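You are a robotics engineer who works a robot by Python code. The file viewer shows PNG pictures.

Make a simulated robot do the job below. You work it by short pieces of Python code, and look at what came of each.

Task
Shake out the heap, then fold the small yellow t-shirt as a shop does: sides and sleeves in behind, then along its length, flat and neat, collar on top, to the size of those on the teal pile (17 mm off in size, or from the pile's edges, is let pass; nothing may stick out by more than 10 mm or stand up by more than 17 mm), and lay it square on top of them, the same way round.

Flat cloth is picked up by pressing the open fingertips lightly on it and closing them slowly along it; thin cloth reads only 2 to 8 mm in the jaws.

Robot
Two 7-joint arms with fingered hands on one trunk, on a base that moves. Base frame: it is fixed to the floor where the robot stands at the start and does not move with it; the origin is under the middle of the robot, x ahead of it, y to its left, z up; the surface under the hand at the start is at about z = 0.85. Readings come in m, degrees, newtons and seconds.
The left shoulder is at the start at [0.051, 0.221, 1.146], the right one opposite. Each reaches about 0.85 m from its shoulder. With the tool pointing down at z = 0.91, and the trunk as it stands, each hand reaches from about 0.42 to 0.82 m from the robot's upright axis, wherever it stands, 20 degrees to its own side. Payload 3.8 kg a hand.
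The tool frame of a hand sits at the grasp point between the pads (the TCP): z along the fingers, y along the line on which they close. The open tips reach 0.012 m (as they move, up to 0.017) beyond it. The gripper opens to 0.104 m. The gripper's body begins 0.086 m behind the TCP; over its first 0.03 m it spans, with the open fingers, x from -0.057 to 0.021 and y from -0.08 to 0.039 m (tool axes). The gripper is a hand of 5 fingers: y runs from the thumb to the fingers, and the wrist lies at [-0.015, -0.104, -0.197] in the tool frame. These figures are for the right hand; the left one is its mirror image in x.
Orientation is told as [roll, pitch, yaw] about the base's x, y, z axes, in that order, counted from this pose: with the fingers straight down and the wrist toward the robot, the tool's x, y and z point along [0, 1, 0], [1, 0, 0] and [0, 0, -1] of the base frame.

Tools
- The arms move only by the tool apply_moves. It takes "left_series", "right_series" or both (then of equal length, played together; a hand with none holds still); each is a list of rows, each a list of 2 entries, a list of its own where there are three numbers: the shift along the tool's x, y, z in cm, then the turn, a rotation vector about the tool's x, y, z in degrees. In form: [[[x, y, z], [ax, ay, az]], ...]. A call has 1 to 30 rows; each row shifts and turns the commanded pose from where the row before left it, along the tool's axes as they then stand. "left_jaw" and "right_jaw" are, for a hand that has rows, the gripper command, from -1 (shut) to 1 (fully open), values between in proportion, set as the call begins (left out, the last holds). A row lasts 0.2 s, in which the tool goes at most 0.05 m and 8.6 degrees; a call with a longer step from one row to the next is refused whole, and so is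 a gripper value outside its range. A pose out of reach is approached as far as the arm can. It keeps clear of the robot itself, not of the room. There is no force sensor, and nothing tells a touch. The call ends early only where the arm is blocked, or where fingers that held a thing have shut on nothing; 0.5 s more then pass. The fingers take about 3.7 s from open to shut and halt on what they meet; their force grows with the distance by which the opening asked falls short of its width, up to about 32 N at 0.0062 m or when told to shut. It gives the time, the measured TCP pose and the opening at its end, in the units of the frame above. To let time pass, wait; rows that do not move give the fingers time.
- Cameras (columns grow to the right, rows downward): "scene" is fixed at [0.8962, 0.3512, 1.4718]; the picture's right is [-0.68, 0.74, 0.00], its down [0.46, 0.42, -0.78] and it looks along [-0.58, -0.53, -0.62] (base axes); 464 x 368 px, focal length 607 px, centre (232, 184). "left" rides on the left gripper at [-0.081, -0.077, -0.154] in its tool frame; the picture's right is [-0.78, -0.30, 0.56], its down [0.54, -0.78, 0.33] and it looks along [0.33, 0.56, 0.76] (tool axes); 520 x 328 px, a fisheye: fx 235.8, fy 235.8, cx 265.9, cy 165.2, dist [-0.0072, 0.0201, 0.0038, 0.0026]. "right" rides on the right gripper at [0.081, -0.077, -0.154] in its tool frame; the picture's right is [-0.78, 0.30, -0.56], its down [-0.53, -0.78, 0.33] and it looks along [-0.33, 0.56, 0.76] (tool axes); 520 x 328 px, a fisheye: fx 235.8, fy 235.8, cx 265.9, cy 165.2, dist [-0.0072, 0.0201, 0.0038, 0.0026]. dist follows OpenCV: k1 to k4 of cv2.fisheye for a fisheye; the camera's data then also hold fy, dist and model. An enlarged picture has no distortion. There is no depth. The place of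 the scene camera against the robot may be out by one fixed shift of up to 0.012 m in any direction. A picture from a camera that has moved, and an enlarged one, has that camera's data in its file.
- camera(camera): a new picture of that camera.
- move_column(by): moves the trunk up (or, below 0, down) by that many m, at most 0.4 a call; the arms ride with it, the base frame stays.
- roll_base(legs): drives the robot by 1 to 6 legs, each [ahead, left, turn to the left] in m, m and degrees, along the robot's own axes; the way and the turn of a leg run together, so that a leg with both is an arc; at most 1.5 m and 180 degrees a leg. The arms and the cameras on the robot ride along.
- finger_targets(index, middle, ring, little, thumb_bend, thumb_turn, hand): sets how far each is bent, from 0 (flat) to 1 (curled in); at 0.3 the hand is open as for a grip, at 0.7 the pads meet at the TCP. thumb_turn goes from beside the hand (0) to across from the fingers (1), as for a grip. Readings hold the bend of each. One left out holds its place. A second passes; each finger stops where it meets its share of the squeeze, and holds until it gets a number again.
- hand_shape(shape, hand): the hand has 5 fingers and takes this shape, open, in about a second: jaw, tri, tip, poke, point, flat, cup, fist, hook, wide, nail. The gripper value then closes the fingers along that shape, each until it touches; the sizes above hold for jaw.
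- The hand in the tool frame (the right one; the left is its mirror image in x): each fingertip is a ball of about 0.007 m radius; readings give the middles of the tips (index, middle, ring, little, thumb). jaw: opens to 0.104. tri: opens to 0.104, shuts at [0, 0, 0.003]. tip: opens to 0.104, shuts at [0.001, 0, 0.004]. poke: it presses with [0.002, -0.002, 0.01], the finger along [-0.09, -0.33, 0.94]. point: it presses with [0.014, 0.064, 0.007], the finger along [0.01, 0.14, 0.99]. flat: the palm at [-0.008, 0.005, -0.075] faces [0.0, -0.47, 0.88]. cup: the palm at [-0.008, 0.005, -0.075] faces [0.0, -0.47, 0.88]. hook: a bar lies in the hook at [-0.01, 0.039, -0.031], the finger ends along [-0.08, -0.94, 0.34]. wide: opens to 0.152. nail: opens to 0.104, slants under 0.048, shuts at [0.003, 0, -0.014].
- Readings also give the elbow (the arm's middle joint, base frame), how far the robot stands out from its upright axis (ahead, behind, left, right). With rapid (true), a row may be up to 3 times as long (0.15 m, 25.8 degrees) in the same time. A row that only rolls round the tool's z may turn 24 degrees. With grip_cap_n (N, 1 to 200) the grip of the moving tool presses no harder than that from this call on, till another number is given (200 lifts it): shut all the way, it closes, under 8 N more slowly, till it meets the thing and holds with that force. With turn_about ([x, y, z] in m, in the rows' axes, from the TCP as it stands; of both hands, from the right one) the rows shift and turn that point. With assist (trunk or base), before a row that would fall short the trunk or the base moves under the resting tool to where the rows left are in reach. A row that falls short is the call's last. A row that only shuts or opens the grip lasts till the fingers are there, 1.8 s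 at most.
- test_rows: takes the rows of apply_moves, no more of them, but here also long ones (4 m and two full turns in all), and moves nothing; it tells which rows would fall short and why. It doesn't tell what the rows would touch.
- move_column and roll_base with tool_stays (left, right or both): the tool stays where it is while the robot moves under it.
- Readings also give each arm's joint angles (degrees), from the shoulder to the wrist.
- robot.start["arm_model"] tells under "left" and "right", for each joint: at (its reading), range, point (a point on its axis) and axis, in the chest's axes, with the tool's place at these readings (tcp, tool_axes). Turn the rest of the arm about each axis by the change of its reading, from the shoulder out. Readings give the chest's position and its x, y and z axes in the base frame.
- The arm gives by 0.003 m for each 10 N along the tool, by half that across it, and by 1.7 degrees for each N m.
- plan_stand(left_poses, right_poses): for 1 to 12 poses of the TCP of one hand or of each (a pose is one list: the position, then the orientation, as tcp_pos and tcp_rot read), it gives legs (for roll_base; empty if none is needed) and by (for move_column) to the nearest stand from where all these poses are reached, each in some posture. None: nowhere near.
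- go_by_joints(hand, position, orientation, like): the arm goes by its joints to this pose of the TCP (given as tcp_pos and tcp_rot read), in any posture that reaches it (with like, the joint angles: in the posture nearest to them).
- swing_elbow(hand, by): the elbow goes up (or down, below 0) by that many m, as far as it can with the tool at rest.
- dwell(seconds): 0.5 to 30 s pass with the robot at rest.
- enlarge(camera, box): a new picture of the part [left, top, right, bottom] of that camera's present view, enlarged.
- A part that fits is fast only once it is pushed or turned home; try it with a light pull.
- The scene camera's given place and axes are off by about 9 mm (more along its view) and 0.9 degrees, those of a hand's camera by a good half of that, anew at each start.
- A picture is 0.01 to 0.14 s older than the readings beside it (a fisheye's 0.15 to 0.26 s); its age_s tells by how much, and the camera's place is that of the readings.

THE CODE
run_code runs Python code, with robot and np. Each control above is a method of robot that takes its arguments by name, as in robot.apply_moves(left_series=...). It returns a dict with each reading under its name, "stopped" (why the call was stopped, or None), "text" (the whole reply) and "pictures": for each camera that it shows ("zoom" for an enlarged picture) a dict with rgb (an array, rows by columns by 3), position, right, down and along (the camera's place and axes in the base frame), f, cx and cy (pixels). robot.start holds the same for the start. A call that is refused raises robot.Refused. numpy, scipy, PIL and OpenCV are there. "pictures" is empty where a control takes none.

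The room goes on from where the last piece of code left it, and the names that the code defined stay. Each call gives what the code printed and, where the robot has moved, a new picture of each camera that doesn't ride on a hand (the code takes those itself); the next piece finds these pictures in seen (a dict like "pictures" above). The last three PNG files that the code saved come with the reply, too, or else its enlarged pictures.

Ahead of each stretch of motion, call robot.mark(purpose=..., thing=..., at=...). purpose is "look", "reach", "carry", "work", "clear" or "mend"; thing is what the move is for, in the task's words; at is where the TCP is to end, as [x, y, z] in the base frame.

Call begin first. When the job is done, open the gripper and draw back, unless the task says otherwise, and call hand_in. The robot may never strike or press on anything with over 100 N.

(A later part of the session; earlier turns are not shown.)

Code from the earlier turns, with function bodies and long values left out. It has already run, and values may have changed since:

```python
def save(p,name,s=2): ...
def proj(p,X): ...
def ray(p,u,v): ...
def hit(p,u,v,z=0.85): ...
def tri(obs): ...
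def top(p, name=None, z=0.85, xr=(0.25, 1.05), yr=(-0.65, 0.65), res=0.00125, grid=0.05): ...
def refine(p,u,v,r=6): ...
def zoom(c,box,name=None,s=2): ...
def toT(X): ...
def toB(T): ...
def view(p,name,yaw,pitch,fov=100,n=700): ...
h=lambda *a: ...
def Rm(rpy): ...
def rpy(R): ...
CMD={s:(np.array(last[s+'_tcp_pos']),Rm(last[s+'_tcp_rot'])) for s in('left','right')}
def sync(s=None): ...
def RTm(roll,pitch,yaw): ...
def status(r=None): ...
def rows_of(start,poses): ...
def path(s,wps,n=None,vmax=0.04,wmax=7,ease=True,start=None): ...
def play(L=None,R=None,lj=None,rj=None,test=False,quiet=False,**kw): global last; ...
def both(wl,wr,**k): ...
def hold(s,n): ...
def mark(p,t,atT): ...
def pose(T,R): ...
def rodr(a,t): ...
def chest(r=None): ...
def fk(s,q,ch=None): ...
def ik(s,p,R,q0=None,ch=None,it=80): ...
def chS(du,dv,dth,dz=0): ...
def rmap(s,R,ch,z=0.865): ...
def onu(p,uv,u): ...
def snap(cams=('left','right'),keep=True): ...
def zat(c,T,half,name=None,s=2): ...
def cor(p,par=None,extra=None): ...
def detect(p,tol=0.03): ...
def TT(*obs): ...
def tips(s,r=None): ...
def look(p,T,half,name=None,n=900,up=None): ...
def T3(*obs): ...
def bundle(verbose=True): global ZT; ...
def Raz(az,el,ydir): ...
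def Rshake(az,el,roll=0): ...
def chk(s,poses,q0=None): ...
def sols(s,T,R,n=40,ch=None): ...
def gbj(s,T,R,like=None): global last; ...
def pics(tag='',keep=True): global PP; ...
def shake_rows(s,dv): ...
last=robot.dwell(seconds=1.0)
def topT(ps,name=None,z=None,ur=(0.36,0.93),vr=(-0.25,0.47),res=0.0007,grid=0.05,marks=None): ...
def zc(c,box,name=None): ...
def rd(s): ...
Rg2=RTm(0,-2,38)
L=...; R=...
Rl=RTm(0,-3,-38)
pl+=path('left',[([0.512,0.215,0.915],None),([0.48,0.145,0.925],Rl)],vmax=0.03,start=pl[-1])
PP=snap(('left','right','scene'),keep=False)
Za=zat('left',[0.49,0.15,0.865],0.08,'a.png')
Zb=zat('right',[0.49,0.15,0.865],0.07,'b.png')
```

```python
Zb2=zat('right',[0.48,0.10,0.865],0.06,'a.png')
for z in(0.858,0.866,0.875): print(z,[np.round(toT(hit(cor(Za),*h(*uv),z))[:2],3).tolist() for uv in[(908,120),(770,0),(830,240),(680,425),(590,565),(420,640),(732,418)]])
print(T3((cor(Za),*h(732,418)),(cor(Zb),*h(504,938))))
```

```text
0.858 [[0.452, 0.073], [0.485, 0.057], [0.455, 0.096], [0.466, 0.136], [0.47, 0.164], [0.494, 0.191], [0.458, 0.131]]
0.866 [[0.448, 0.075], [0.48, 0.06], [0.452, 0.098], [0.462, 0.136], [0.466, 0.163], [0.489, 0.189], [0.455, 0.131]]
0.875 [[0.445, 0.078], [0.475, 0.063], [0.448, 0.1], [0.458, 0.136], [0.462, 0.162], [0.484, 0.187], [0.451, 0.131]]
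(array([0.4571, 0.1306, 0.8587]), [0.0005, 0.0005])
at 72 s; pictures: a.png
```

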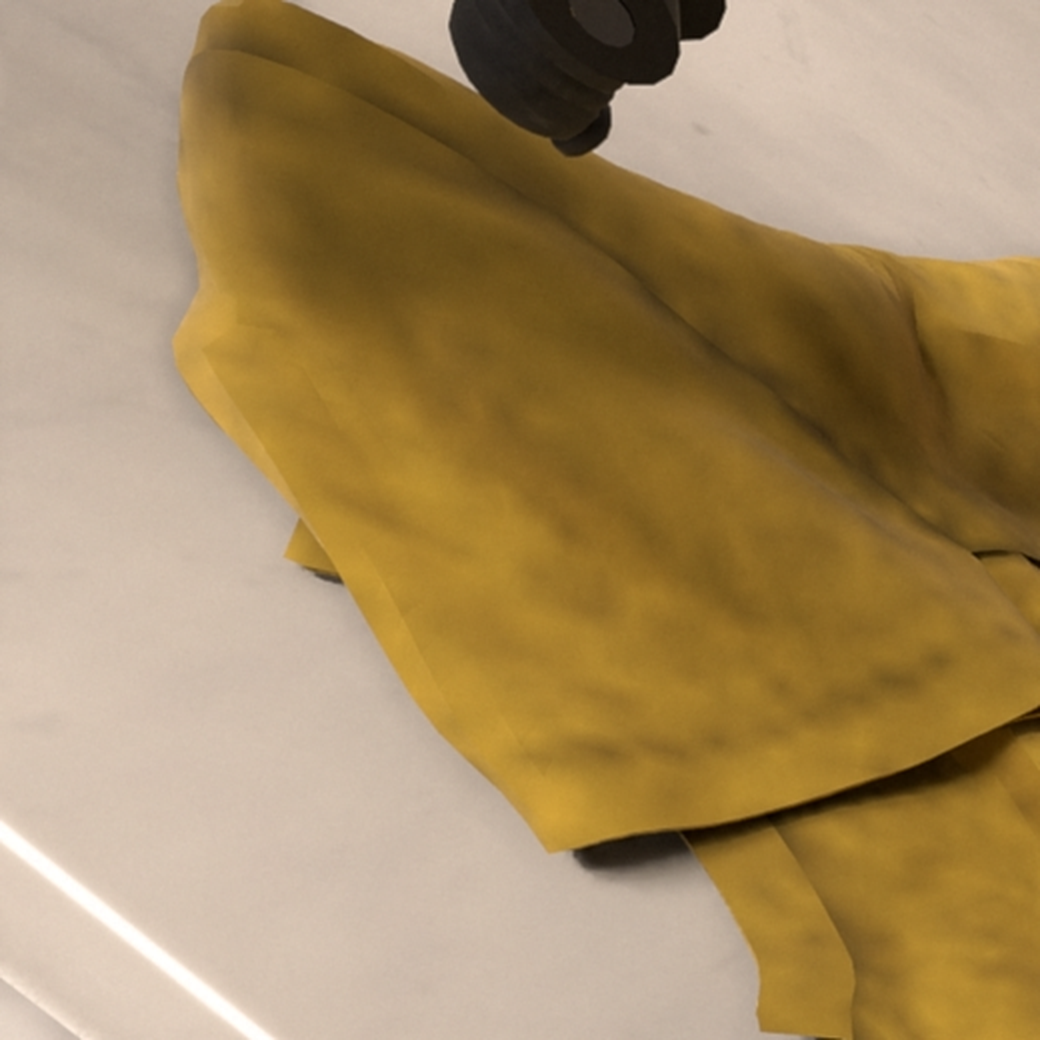

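```python
def touch(s,uv,R,z0=0.870,zs=(0.867,0.865,0.863,0.861,0.859),thr=0.0008,via=None):
    X=lambda z:[uv[0],uv[1],z]
    k='L' if s=='left' else 'R'
    play(**{k:path(s,(via or [])+[(X(z0+0.012),R),(X(z0),R)],vmax=0.022)},quiet=True); print(rd(s))
    e0=(np.array(last[s+'_tcp_pos'])-CMD[s][0])[2]; f0=np.array(last[s+'_fingertips'])
    for z in zs:
        play(**{k:[(toB(X(z)),R)]},quiet=True); print(rd(s))
        if (np.array(last[s+'_tcp_pos'])-CMD[s][0])[2]-e0>thr or np.abs(np.array(last[s+'_fingertips'])-f0).max()>0.0012: break
Rl=RTm(0,-2,-33)
play(L=path('left',[([0.453,0.095,0.87],Rl)]),test=True)
touch('left',(0.453,0.095),Rl,via=[([0.458,0.102,0.905],Rl)])
Za=zat('left',[0.453,0.095,0.86],0.05,'a.png')
```

```text
every row is in reach
left fingertips at the last pose, as now bent (base frame): [[0.478, -0.013, 0.867], [0.489, 0.0, 0.867], [0.5, 0.011, 0.871], [0.513, 0.022, 0.883], [0.444, 0.028, 0.866]]
z 0.8700 err [ 0.1 -1.2  0.6] rot [-0.  -0.1  0. ] tipsz [ 4.1  4.4 -0.3  3.5] tipsy [ 25.3  25.   26.  -26.1]
z 0.8670 err [ 0.2 -0.7  0.2] rot [-0.1  0.   0. ] tipsz [ 4.1  4.4 -0.3  3.5] tipsy [ 25.3  25.   26.  -26.1]
z 0.8650 err [ 0.5 -0.4  0.4] rot [-0.1 -0.1  0. ] tipsz [ 4.1  4.4 -0.3  3.5] tipsy [ 25.3  25.   26.  -26.1]
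z 0.8630 err [ 0.6 -0.7  1.1] rot [-0.1 -0.1  0.1] tipsz [ 3.5  4.4 -0.3  3.5] tipsy [ 25.   25.   26.  -26.1]
z 0.8610 err [ 0.4 -0.7  2.6] rot [-0.3  0.  -0. ] tipsz [ 3.5  4.4 -0.3  3.5] tipsy [ 25.   25.   26.  -26.1]
at 76 s; pictures: scene, a.png
```

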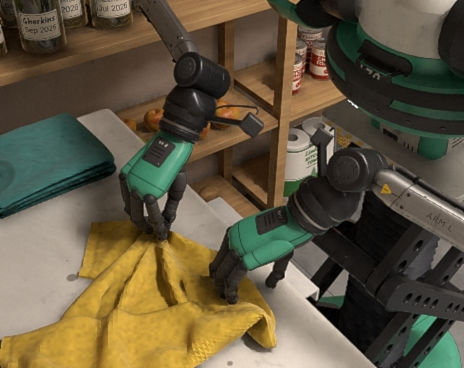

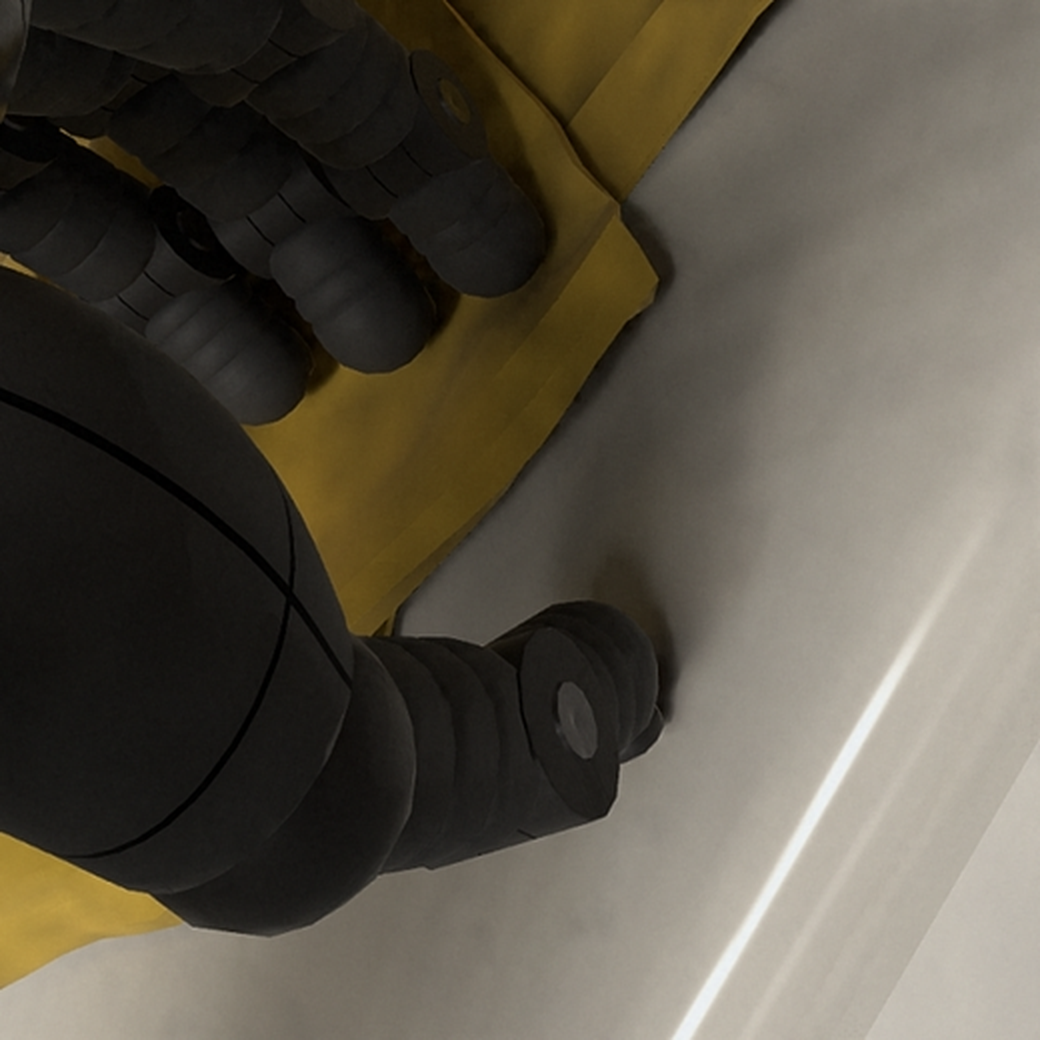

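```python
play(L=[(toB([0.453,0.095,0.8628]),Rl)]+[(toB([0.453,0.095,0.8628]),Rl)]*7,lj=-1,quiet=True); print(rd('left'),last['left_bend'])
mark('work','spread the left sleeve',[0.56,0.31,0.88])
play(L=path('left',[([0.462,0.11,0.90],None),([0.485,0.15,0.945],RTm(0,-2,-25))],vmax=0.025)); print(rd('left'))
Zs=zc('scene',[130,200,330,368],'a.png'); Zb=zat('right',[0.49,0.14,0.89],0.1,'b.png')
```

```text
z 0.8628 err [ 0. -1.  2.] rot [-0.2 -0.   0.1] tipsz [4.6 4.3 1.9 3.6] tipsy [  4.2   1.3  -1.  -11.3] [0.7, 0.71, 0.72, 0.72, 0.7, 1.0]
left T [0.4851 0.1496 0.9455] rotT [ -0.2  -2.1 -25. ] err [ 0.1 -0.4  0.5] w 0.0 q [69.9, 65.1, -63.2, 141.2, 54.2, -73.1, 50.0] elb [0.27 0.51 1.09]
right T [ 0.5053 -0.0465  0.8745] rotT [ 0.  -2.2 14.9] err [ 0.3 -1.5 -0.5] w 0.0 q [105.3, 52.1, -113.1, 134.3, -139.8, 63.9, -97.4] elb [ 0.33 -0.4   1.16]
t 80.0 stopped None
z 0.9450 err [ 0.1 -0.4  0.5] rot [-0.1 -0.2  0. ] tipsz [4.2 4.3 1.9 2.4] tipsy [ 3.2  1.3 -1.  -4.7]
at 80 s; pictures: scene, a.png, b.png
```

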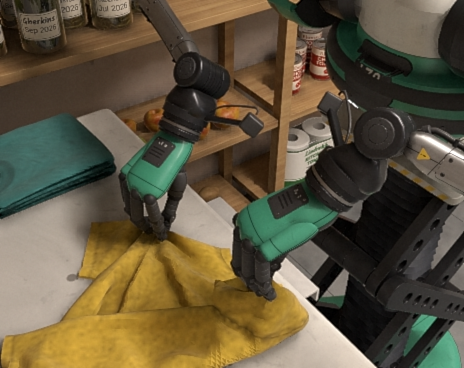

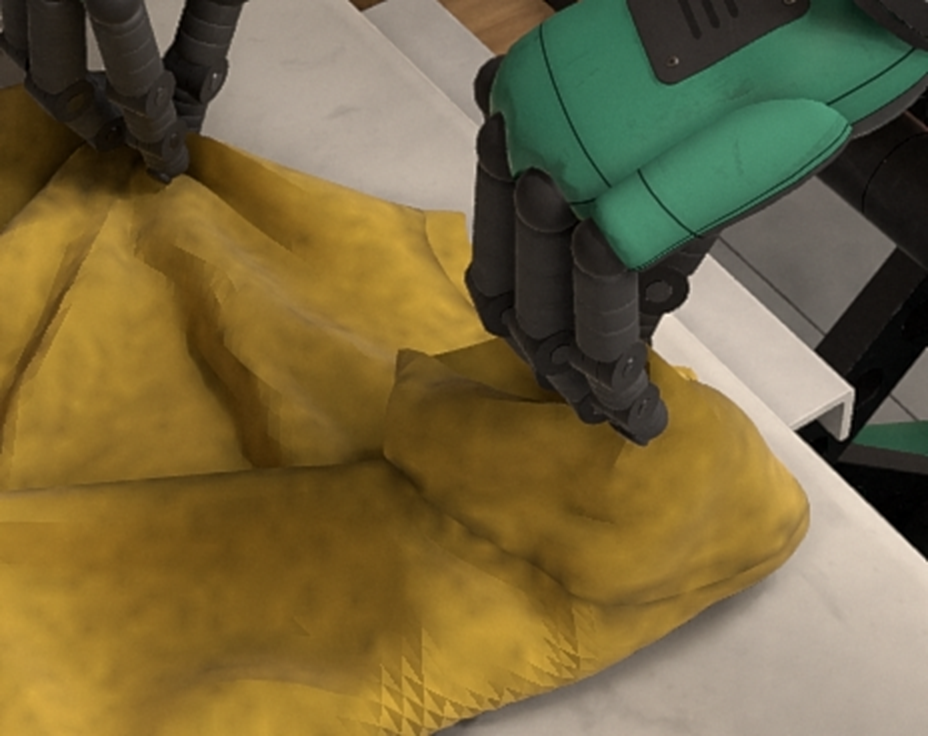

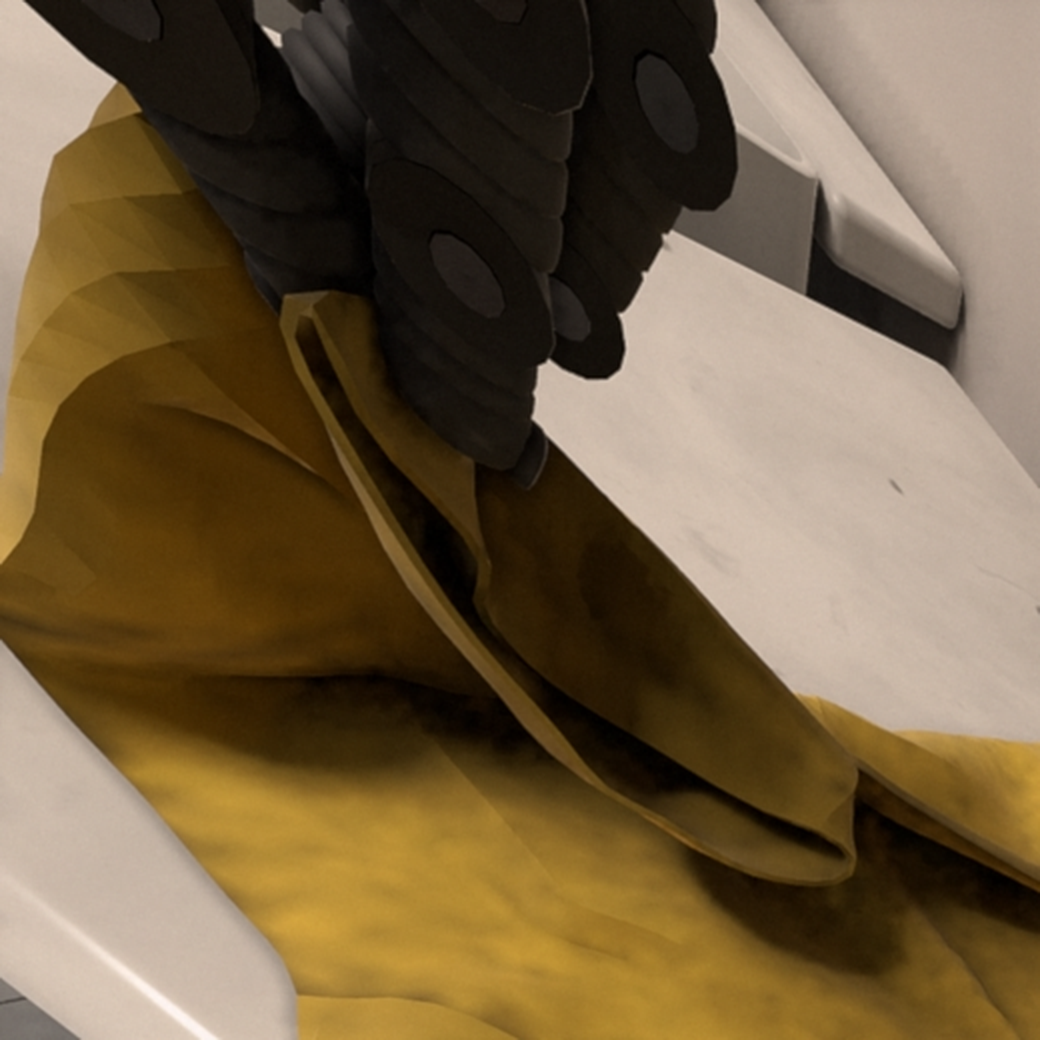

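```python
pl=path('left',[([0.525,0.215,0.975],RTm(-10,-3,-20)),([0.565,0.285,0.935],RTm(-25,-5,-10)),([0.585,0.31,0.885],RTm(-30,-5,-5))],vmax=0.028)
play(L=pl,test=True); play(L=pl)
PP=snap(('left','right','scene'),keep=False)
Zb=zat('right',[0.55,0.2,0.86],0.12,'b.png'); Za=zat('left',[0.55,0.22,0.86],0.12,'a.png')
```

```text
every row is in reach
left fingertips at the last pose, as now bent (base frame): [[0.633, 0.188, 0.885], [0.637, 0.203, 0.876], [0.639, 0.219, 0.871], [0.646, 0.238, 0.874], [0.628, 0.199, 0.882]]
left T [0.5845 0.3096 0.8845] rotT [-30.1  -5.   -4.8] err [-0.5 -0.4 -0.5] w 0.0 q [54.0, 84.8, -62.0, 111.1, 96.6, -27.2, 20.0] elb [0.18 0.55 1.12]
right T [ 0.5052 -0.0463  0.8746] rotT [ 0.  -2.2 14.9] err [ 0.2 -1.3 -0.4] w 0.0 q [105.3, 52.1, -113.1, 134.3, -139.8, 63.9, -97.4] elb [ 0.33 -0.4   1.16]
t 82.8 stopped None
at 84 s; pictures: scene, b.png, a.png
```

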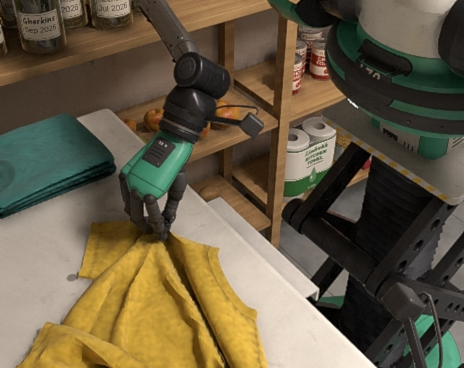

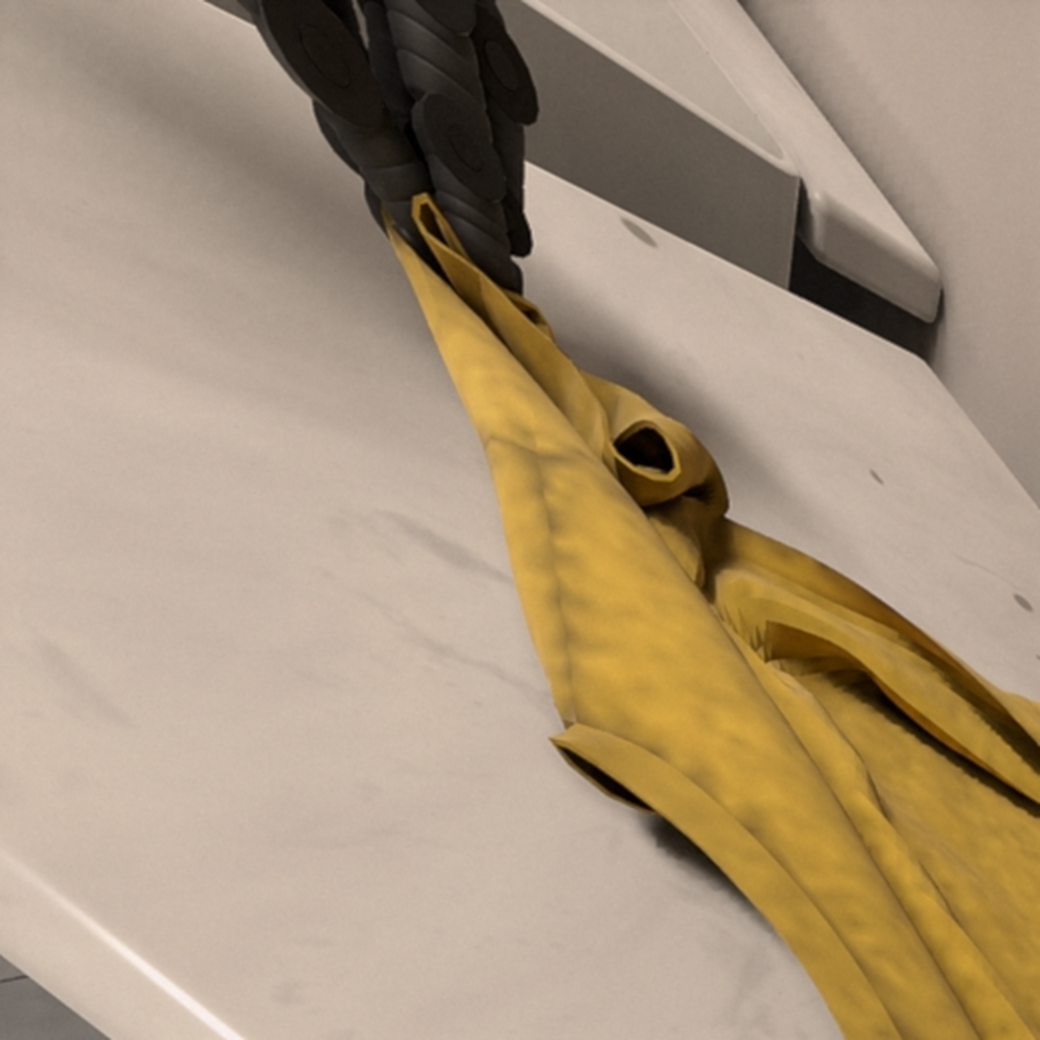

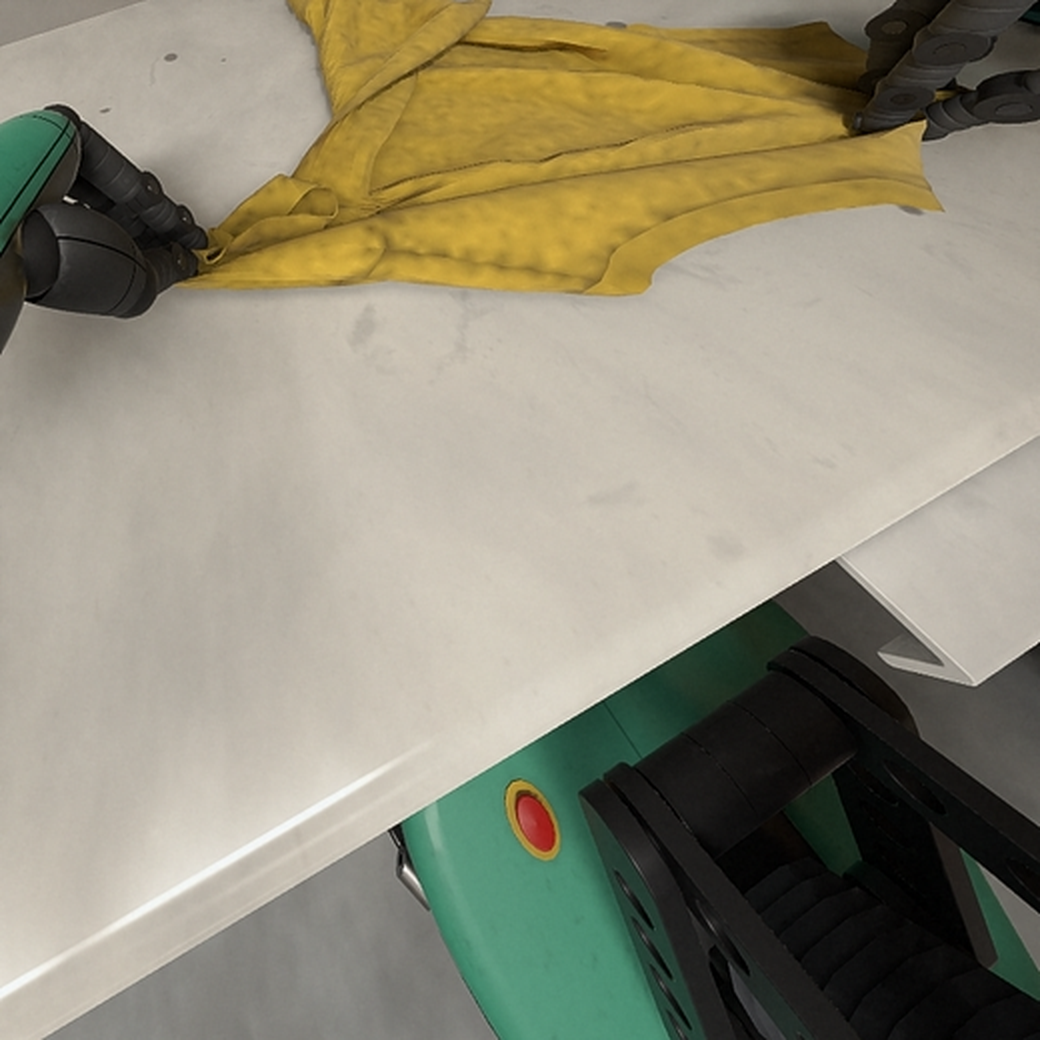

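```python
Rl=RTm(0,-2,-8)
mark('reach','left shoulder of the yellow t-shirt',[0.555,0.21,0.864])
pl=hold('left',4)+path('left',[([0.585,0.315,0.92],RTm(-25,-5,-5)),([0.555,0.215,0.925],Rl)],vmax=0.03)
play(L=pl,lj=-0.1)
PP=snap(('left','right','scene'),keep=False)
Zb=zat('right',[0.55,0.2,0.86],0.12,'b.png'); Za=zat('left',[0.55,0.2,0.86],0.09,'a.png')
topT([Za,PP['left']],'c.png',ur=(0.42,0.75),vr=(-0.05,0.38),res=0.00045)
```

```text
left T [0.5552 0.215  0.9258] rotT [ 0.1 -2.3 -7.8] err [0.2 0.  0.8] w 0.0471 q [68.7, 66.4, -63.9, 130.2, 48.5, -73.0, 56.0] elb [0.26 0.51 1.09]
right T [ 0.5052 -0.0463  0.8744] rotT [-0.1 -2.2 14.9] err [ 0.2 -1.3 -0.6] w 0.0 q [105.4, 52.1, -113.1, 134.4, -139.7, 64.0, -97.4] elb [ 0.33 -0.4   1.16]
t 87.6 stopped None
at 88 s; pictures: scene, b.png, a.png, c.png
```

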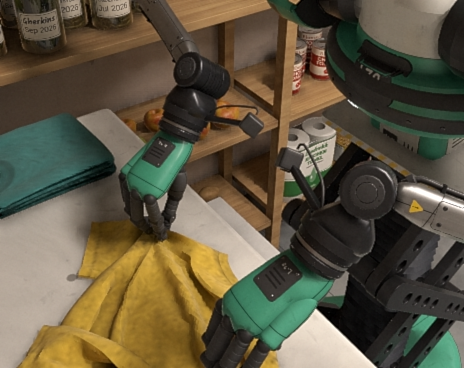

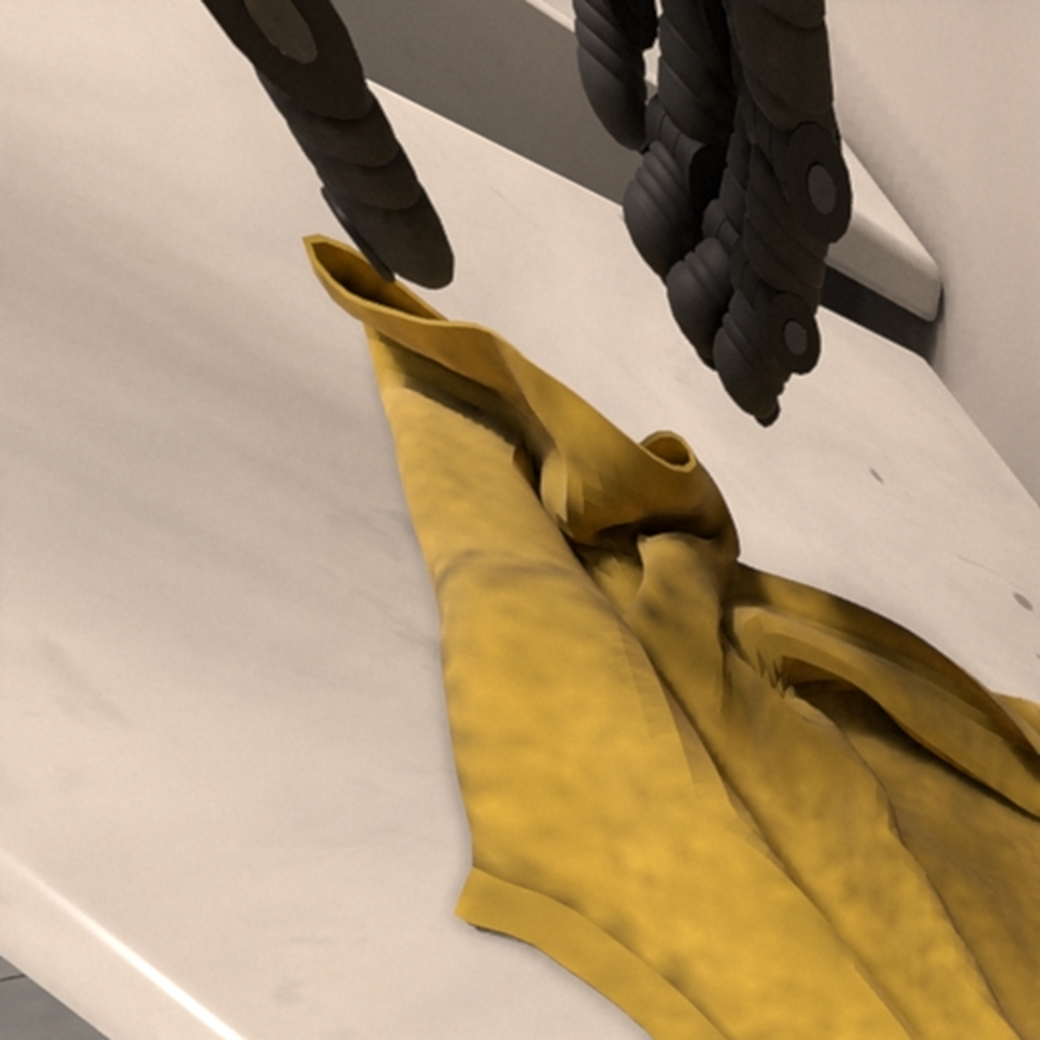

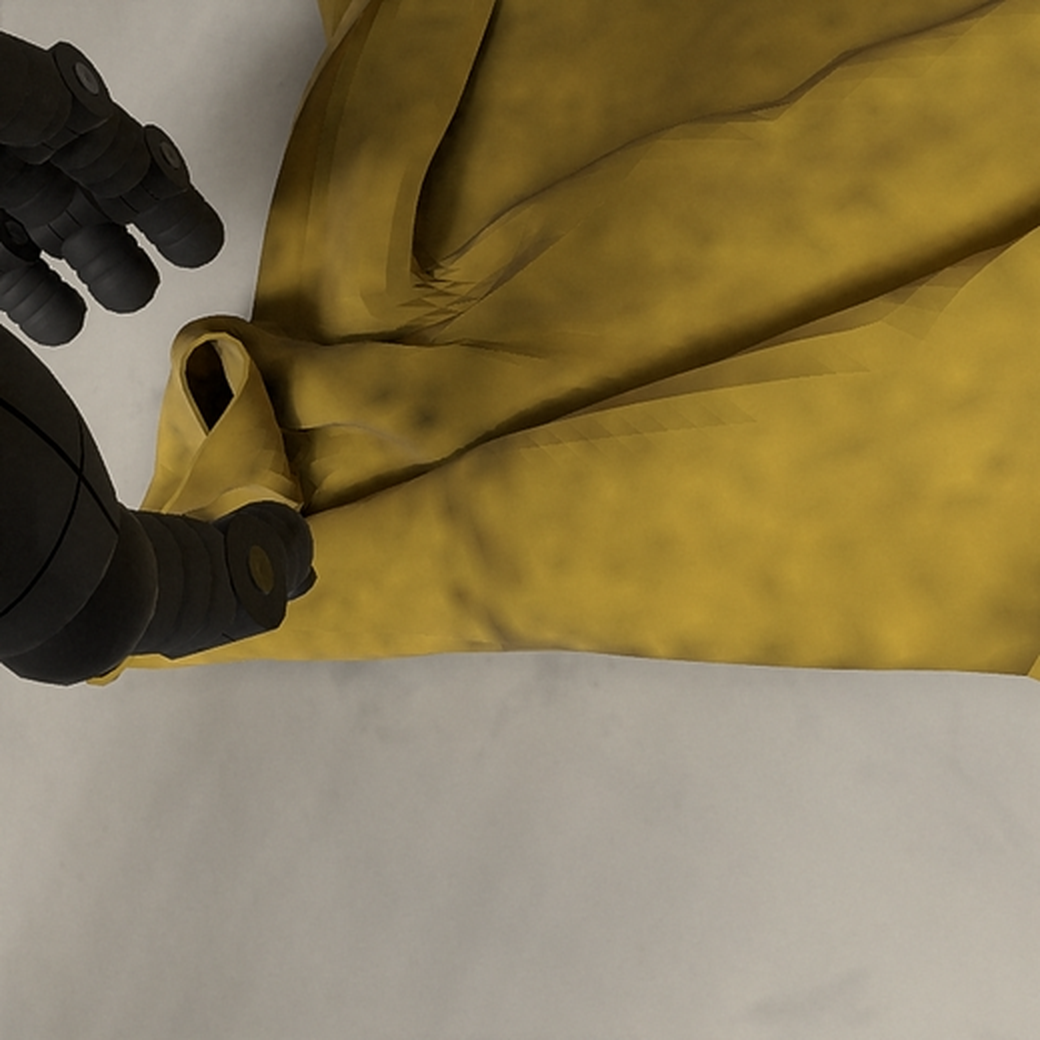

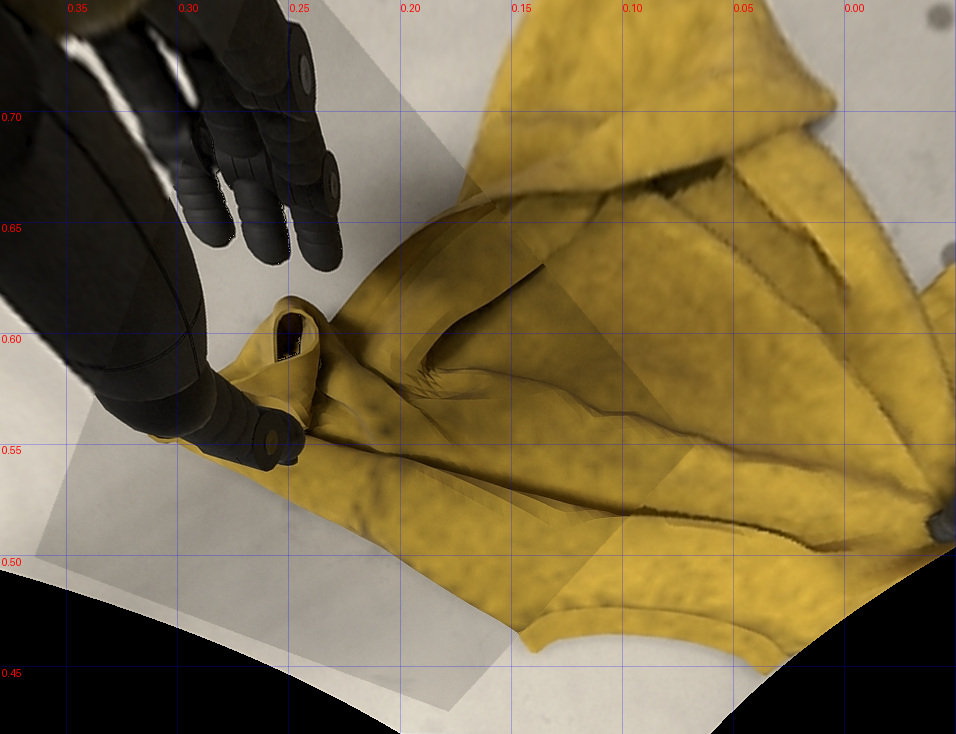

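```python
Rl=RTm(0,-2,-30); G=np.array([0.509,0.214])+0.009*np.array([0.85,-0.53])
mark('reach','left shoulder of the yellow t-shirt',[*G,0.863])
play(L=path('left',[([*G,0.89],Rl),([*G,0.866],Rl)],vmax=0.022),lj=-0.18,quiet=True); print(rd('left'))
for z in(0.864,0.8625,0.861):
    play(L=[(toB([*G,z]),Rl)],quiet=True); print(rd('left'))
    if (np.array(last['left_tcp_pos'])-CMD['left'][0])[2]>0.0009: break
Za=zat('left',[*G,0.86],0.05,'b.png')
play(L=hold('left',8),lj=-1,quiet=True); print(rd('left'),last['left_bend'])
Za=zat('left',[*G,0.86],0.05,'a.png')
```

```text
z 0.8660 err [ 0.4 -0.8  0.2] rot [ 0.  -0.1  0. ] tipsz [4.2 4.4 0.7 2.7] tipsy [ 28.3  29.   28.8 -29.2]
z 0.8640 err [ 0.  -0.2  0.4] rot [-0.  -0.1 -0.1] tipsz [3.7 4.4 0.7 2.7] tipsy [ 29.2  29.   28.8 -29.2]
z 0.8625 err [ 0.1 -0.5  1. ] rot [-0.  -0.1 -0.1] tipsz [3.7 4.4 0.7 2.7] tipsy [ 29.2  29.   28.8 -29.2]
z 0.8625 err [ 0.2 -0.3  2.2] rot [-0.1 -0.1 -0.1] tipsz [5.7 5.1 1.  4.1] tipsy [  6.5   4.9  -0.3 -10.1] [0.66, 0.7, 0.71, 0.72, 0.7, 1.0]
at 95 s; pictures: scene, b.png, a.png
```

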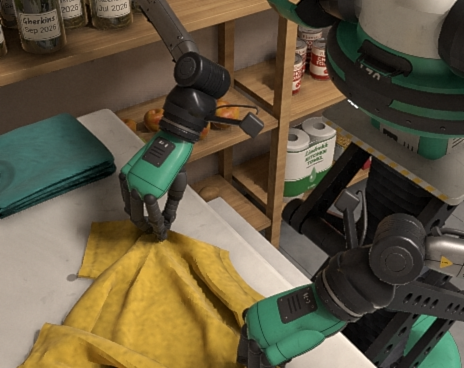

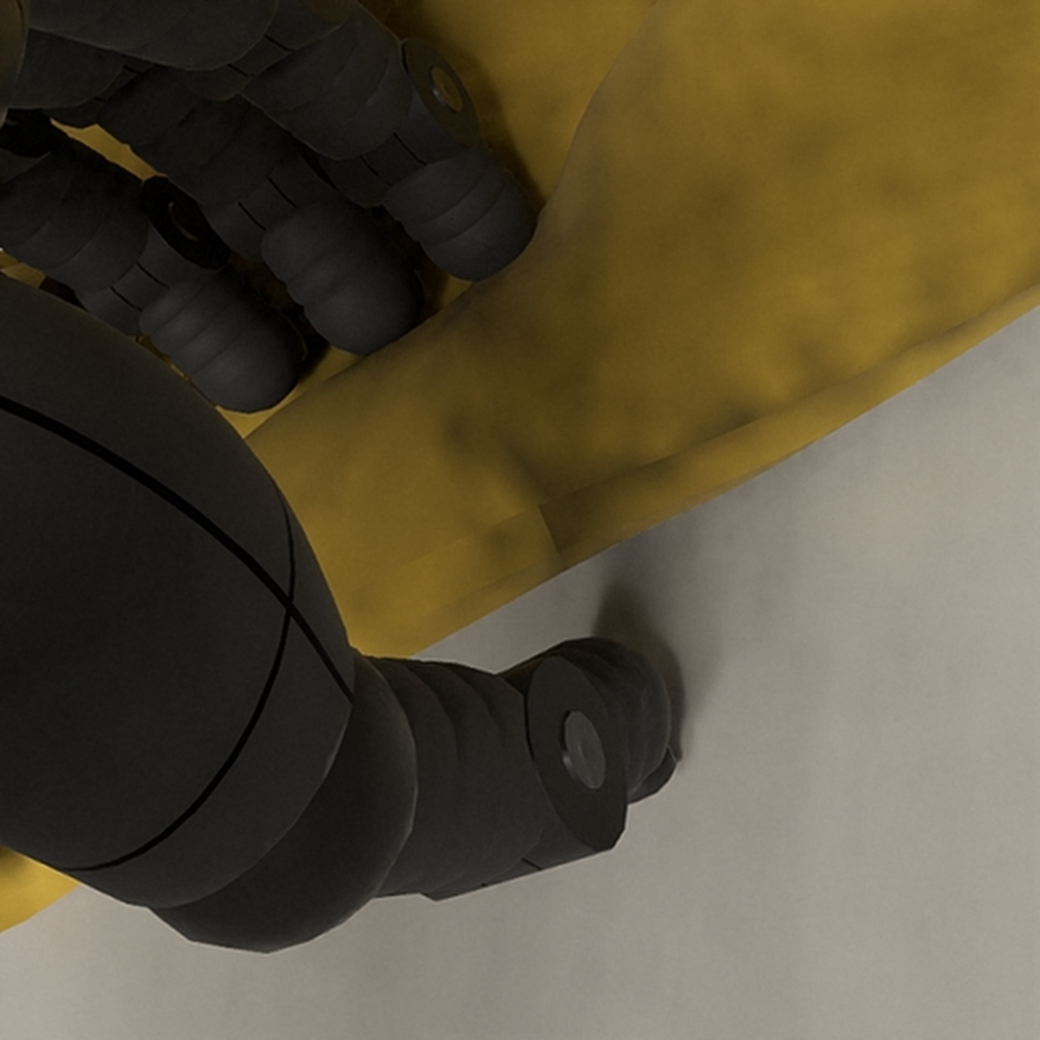

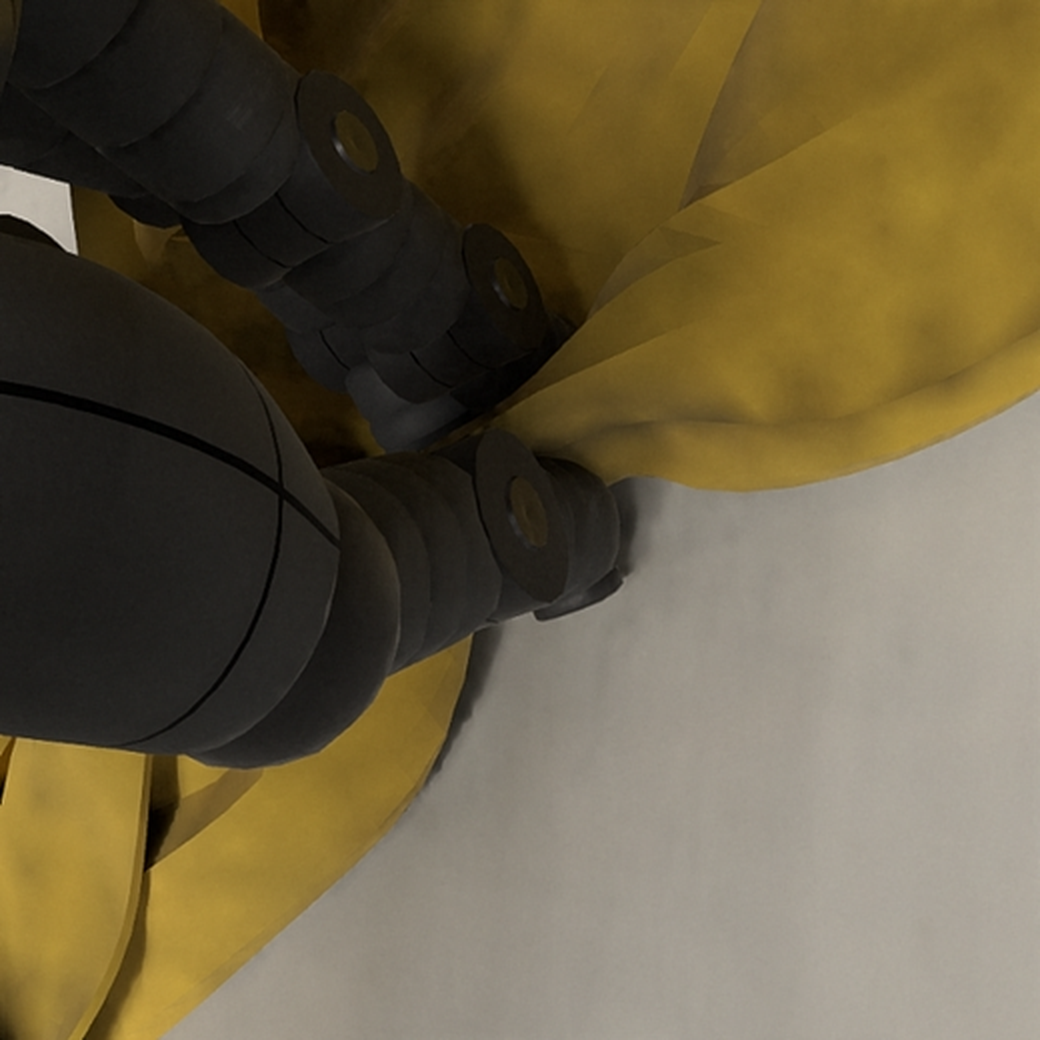

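```python
status()
wl=[([0.535,0.215,0.93],RTm(0,-8,-24)),([0.61,0.228,1.10],RTm(0,-25,-15)),([0.67,0.235,1.29],RTm(0,-38,-10))]
wr=[([0.53,-0.036,0.93],RTm(0,-8,15)),([0.61,-0.024,1.10],RTm(0,-25,12)),([0.67,-0.018,1.29],RTm(0,-38,10))]
L,R=both(wl,wr,vmax=0.035)
print(len(L),np.round([np.linalg.norm(a[0]-b[0]) for a,b in zip(L,R)],3))
play(L,R,test=True); chk('left',L); chk('right',R)
```

```text
left T [0.5169 0.2089 0.8647] rotT [ -0.1  -2.1 -29.9] err [ 0.2 -0.3  2.2] w 0.0 q [60.3, 74.4, -67.4, 131.6, 52.8, -51.5, 33.9] elb [0.22 0.53 1.09]
right T [ 0.505  -0.0465  0.8746] rotT [ 0.  -2.2 14.9] err [-0.  -1.5 -0.4] w 0.0 q [105.4, 52.1, -113.1, 134.4, -139.7, 64.0, -97.4] elb [ 0.33 -0.4   1.16]
t 95.5 stopped None
17 [0.254 0.252 0.251 0.25  0.25  0.25  0.251 0.251 0.252 0.252 0.252 0.252
 0.253 0.253 0.253 0.253 0.253]
every row is in reach
left fingertips at the last pose, as now bent (base frame): [[0.707, 0.1, 1.29], [0.711, 0.111, 1.289], [0.712, 0.134, 1.289], [0.712, 0.151, 1.301], [0.696, 0.108, 1.281]]
right fingertips at the last pose, as now bent (base frame): [[0.661, -0.134, 1.289], [0.656, -0.153, 1.287], [0.654, -0.168, 1.289], [0.648, -0.183, 1.301], [0.651, -0.14, 1.284]]
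left worst 0.0001 q [ 97.  54. -47. 108.  55. -72.  37.] elbow [0.32 0.48 1.16] min v 0.48
right worst 0.0001 q [ 132.   40.  -90.  104. -123.   64. -115.] elbow [ 0.33 -0.35  1.28] min v -0.4
at 95 s; pictures: scene
```

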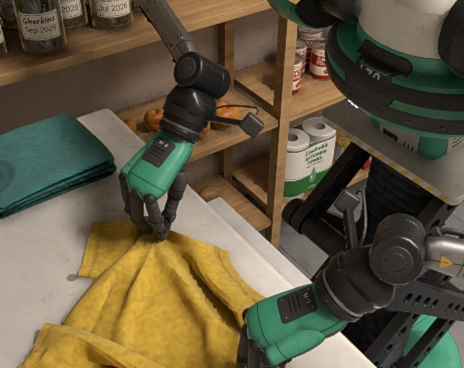

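```python
wl=[([0.545,0.228,0.92],RTm(0,-6,-24)),([0.62,0.245,1.10],RTm(0,-22,-15)),([0.67,0.245,1.29],RTm(0,-36,-10))]
wr=[([0.54,-0.024,0.92],RTm(0,-6,12)),([0.62,-0.008,1.10],RTm(0,-22,10)),([0.67,-0.008,1.29],RTm(0,-36,10))]
L,R=both(wl,wr,vmax=0.035)
mark('work','shake out the yellow t-shirt',[0.67,0.245,1.29])
play(L,R)
PP=snap(('left','right','scene'),keep=False); save(PP['left'],'a.png'); save(PP['right'],'b.png'); save(PP['scene'],'c.png')
```

```text
left T [0.6703 0.2449 1.2902] rotT [  0.  -36.1 -10.1] err [ 0.3 -0.1  0.2] w 0.0 q [97.7, 54.1, -46.4, 105.8, 57.0, -72.6, 35.2] elb [0.32 0.48 1.17]
right T [ 0.6687 -0.0087  1.2907] rotT [ -0.1 -36.4  10.1] err [-1.3 -0.7  0.7] w 0.0 q [131.2, 37.8, -87.7, 101.8, -122.3, 66.5, -116.2] elb [ 0.34 -0.34  1.28]
t 99.2 stopped None
at 100 s; pictures: scene, a.png, b.png, c.png
```

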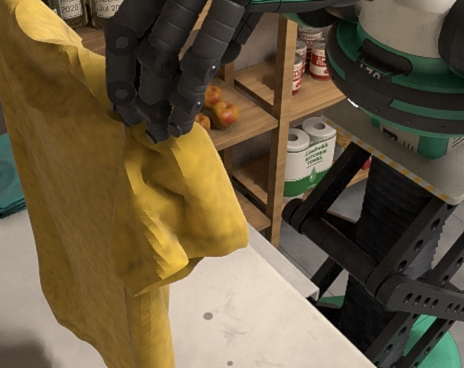

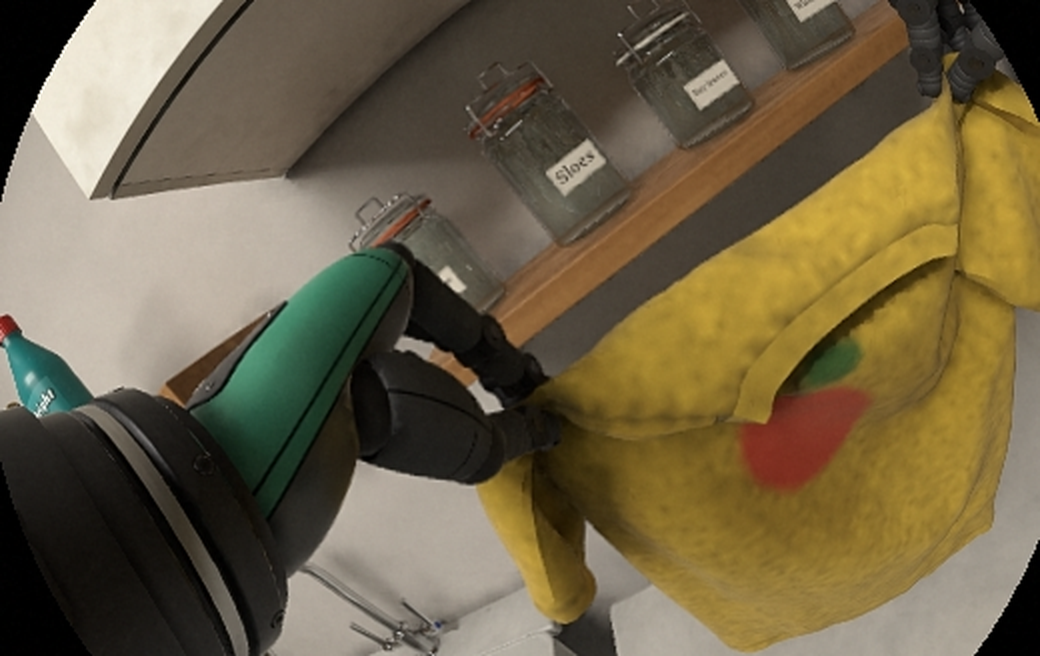

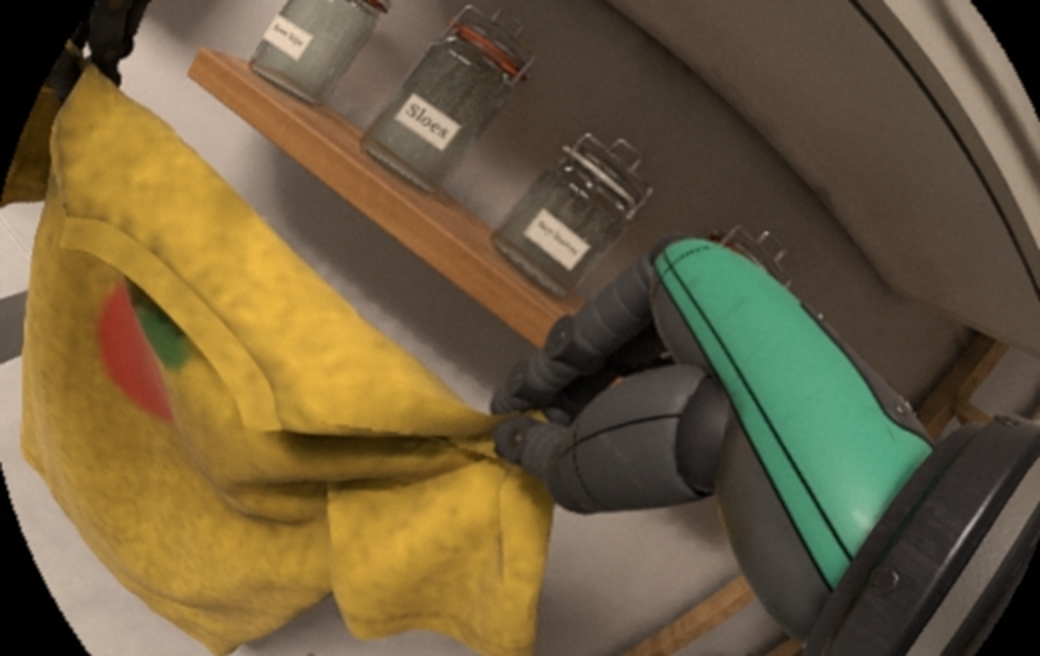

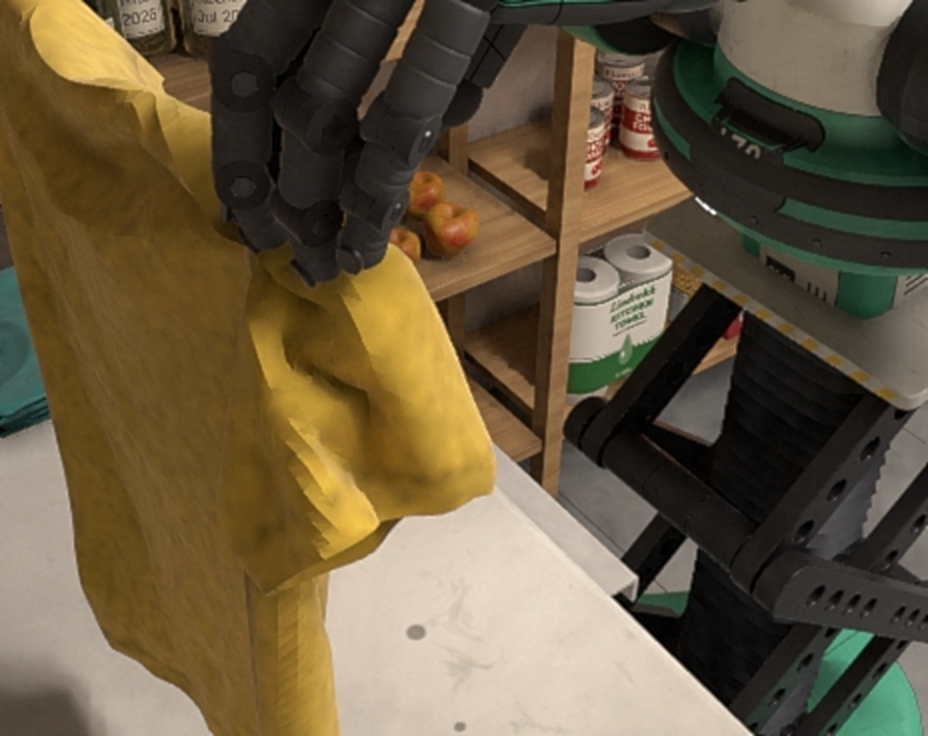

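```python
Za=zc('left',[250,120,520,328]); Va=look(Za,[0.66,0.12,1.08],0.22,'a.png')
Zb=zc('right',[0,140,290,328]); Vb=look(Zb,[0.66,0.12,1.08],0.22,'b.png')
Zs=zc('scene',[0,130,260,368],'c.png')
```

```text
at 101 s; pictures: a.png, b.png, c.png
```

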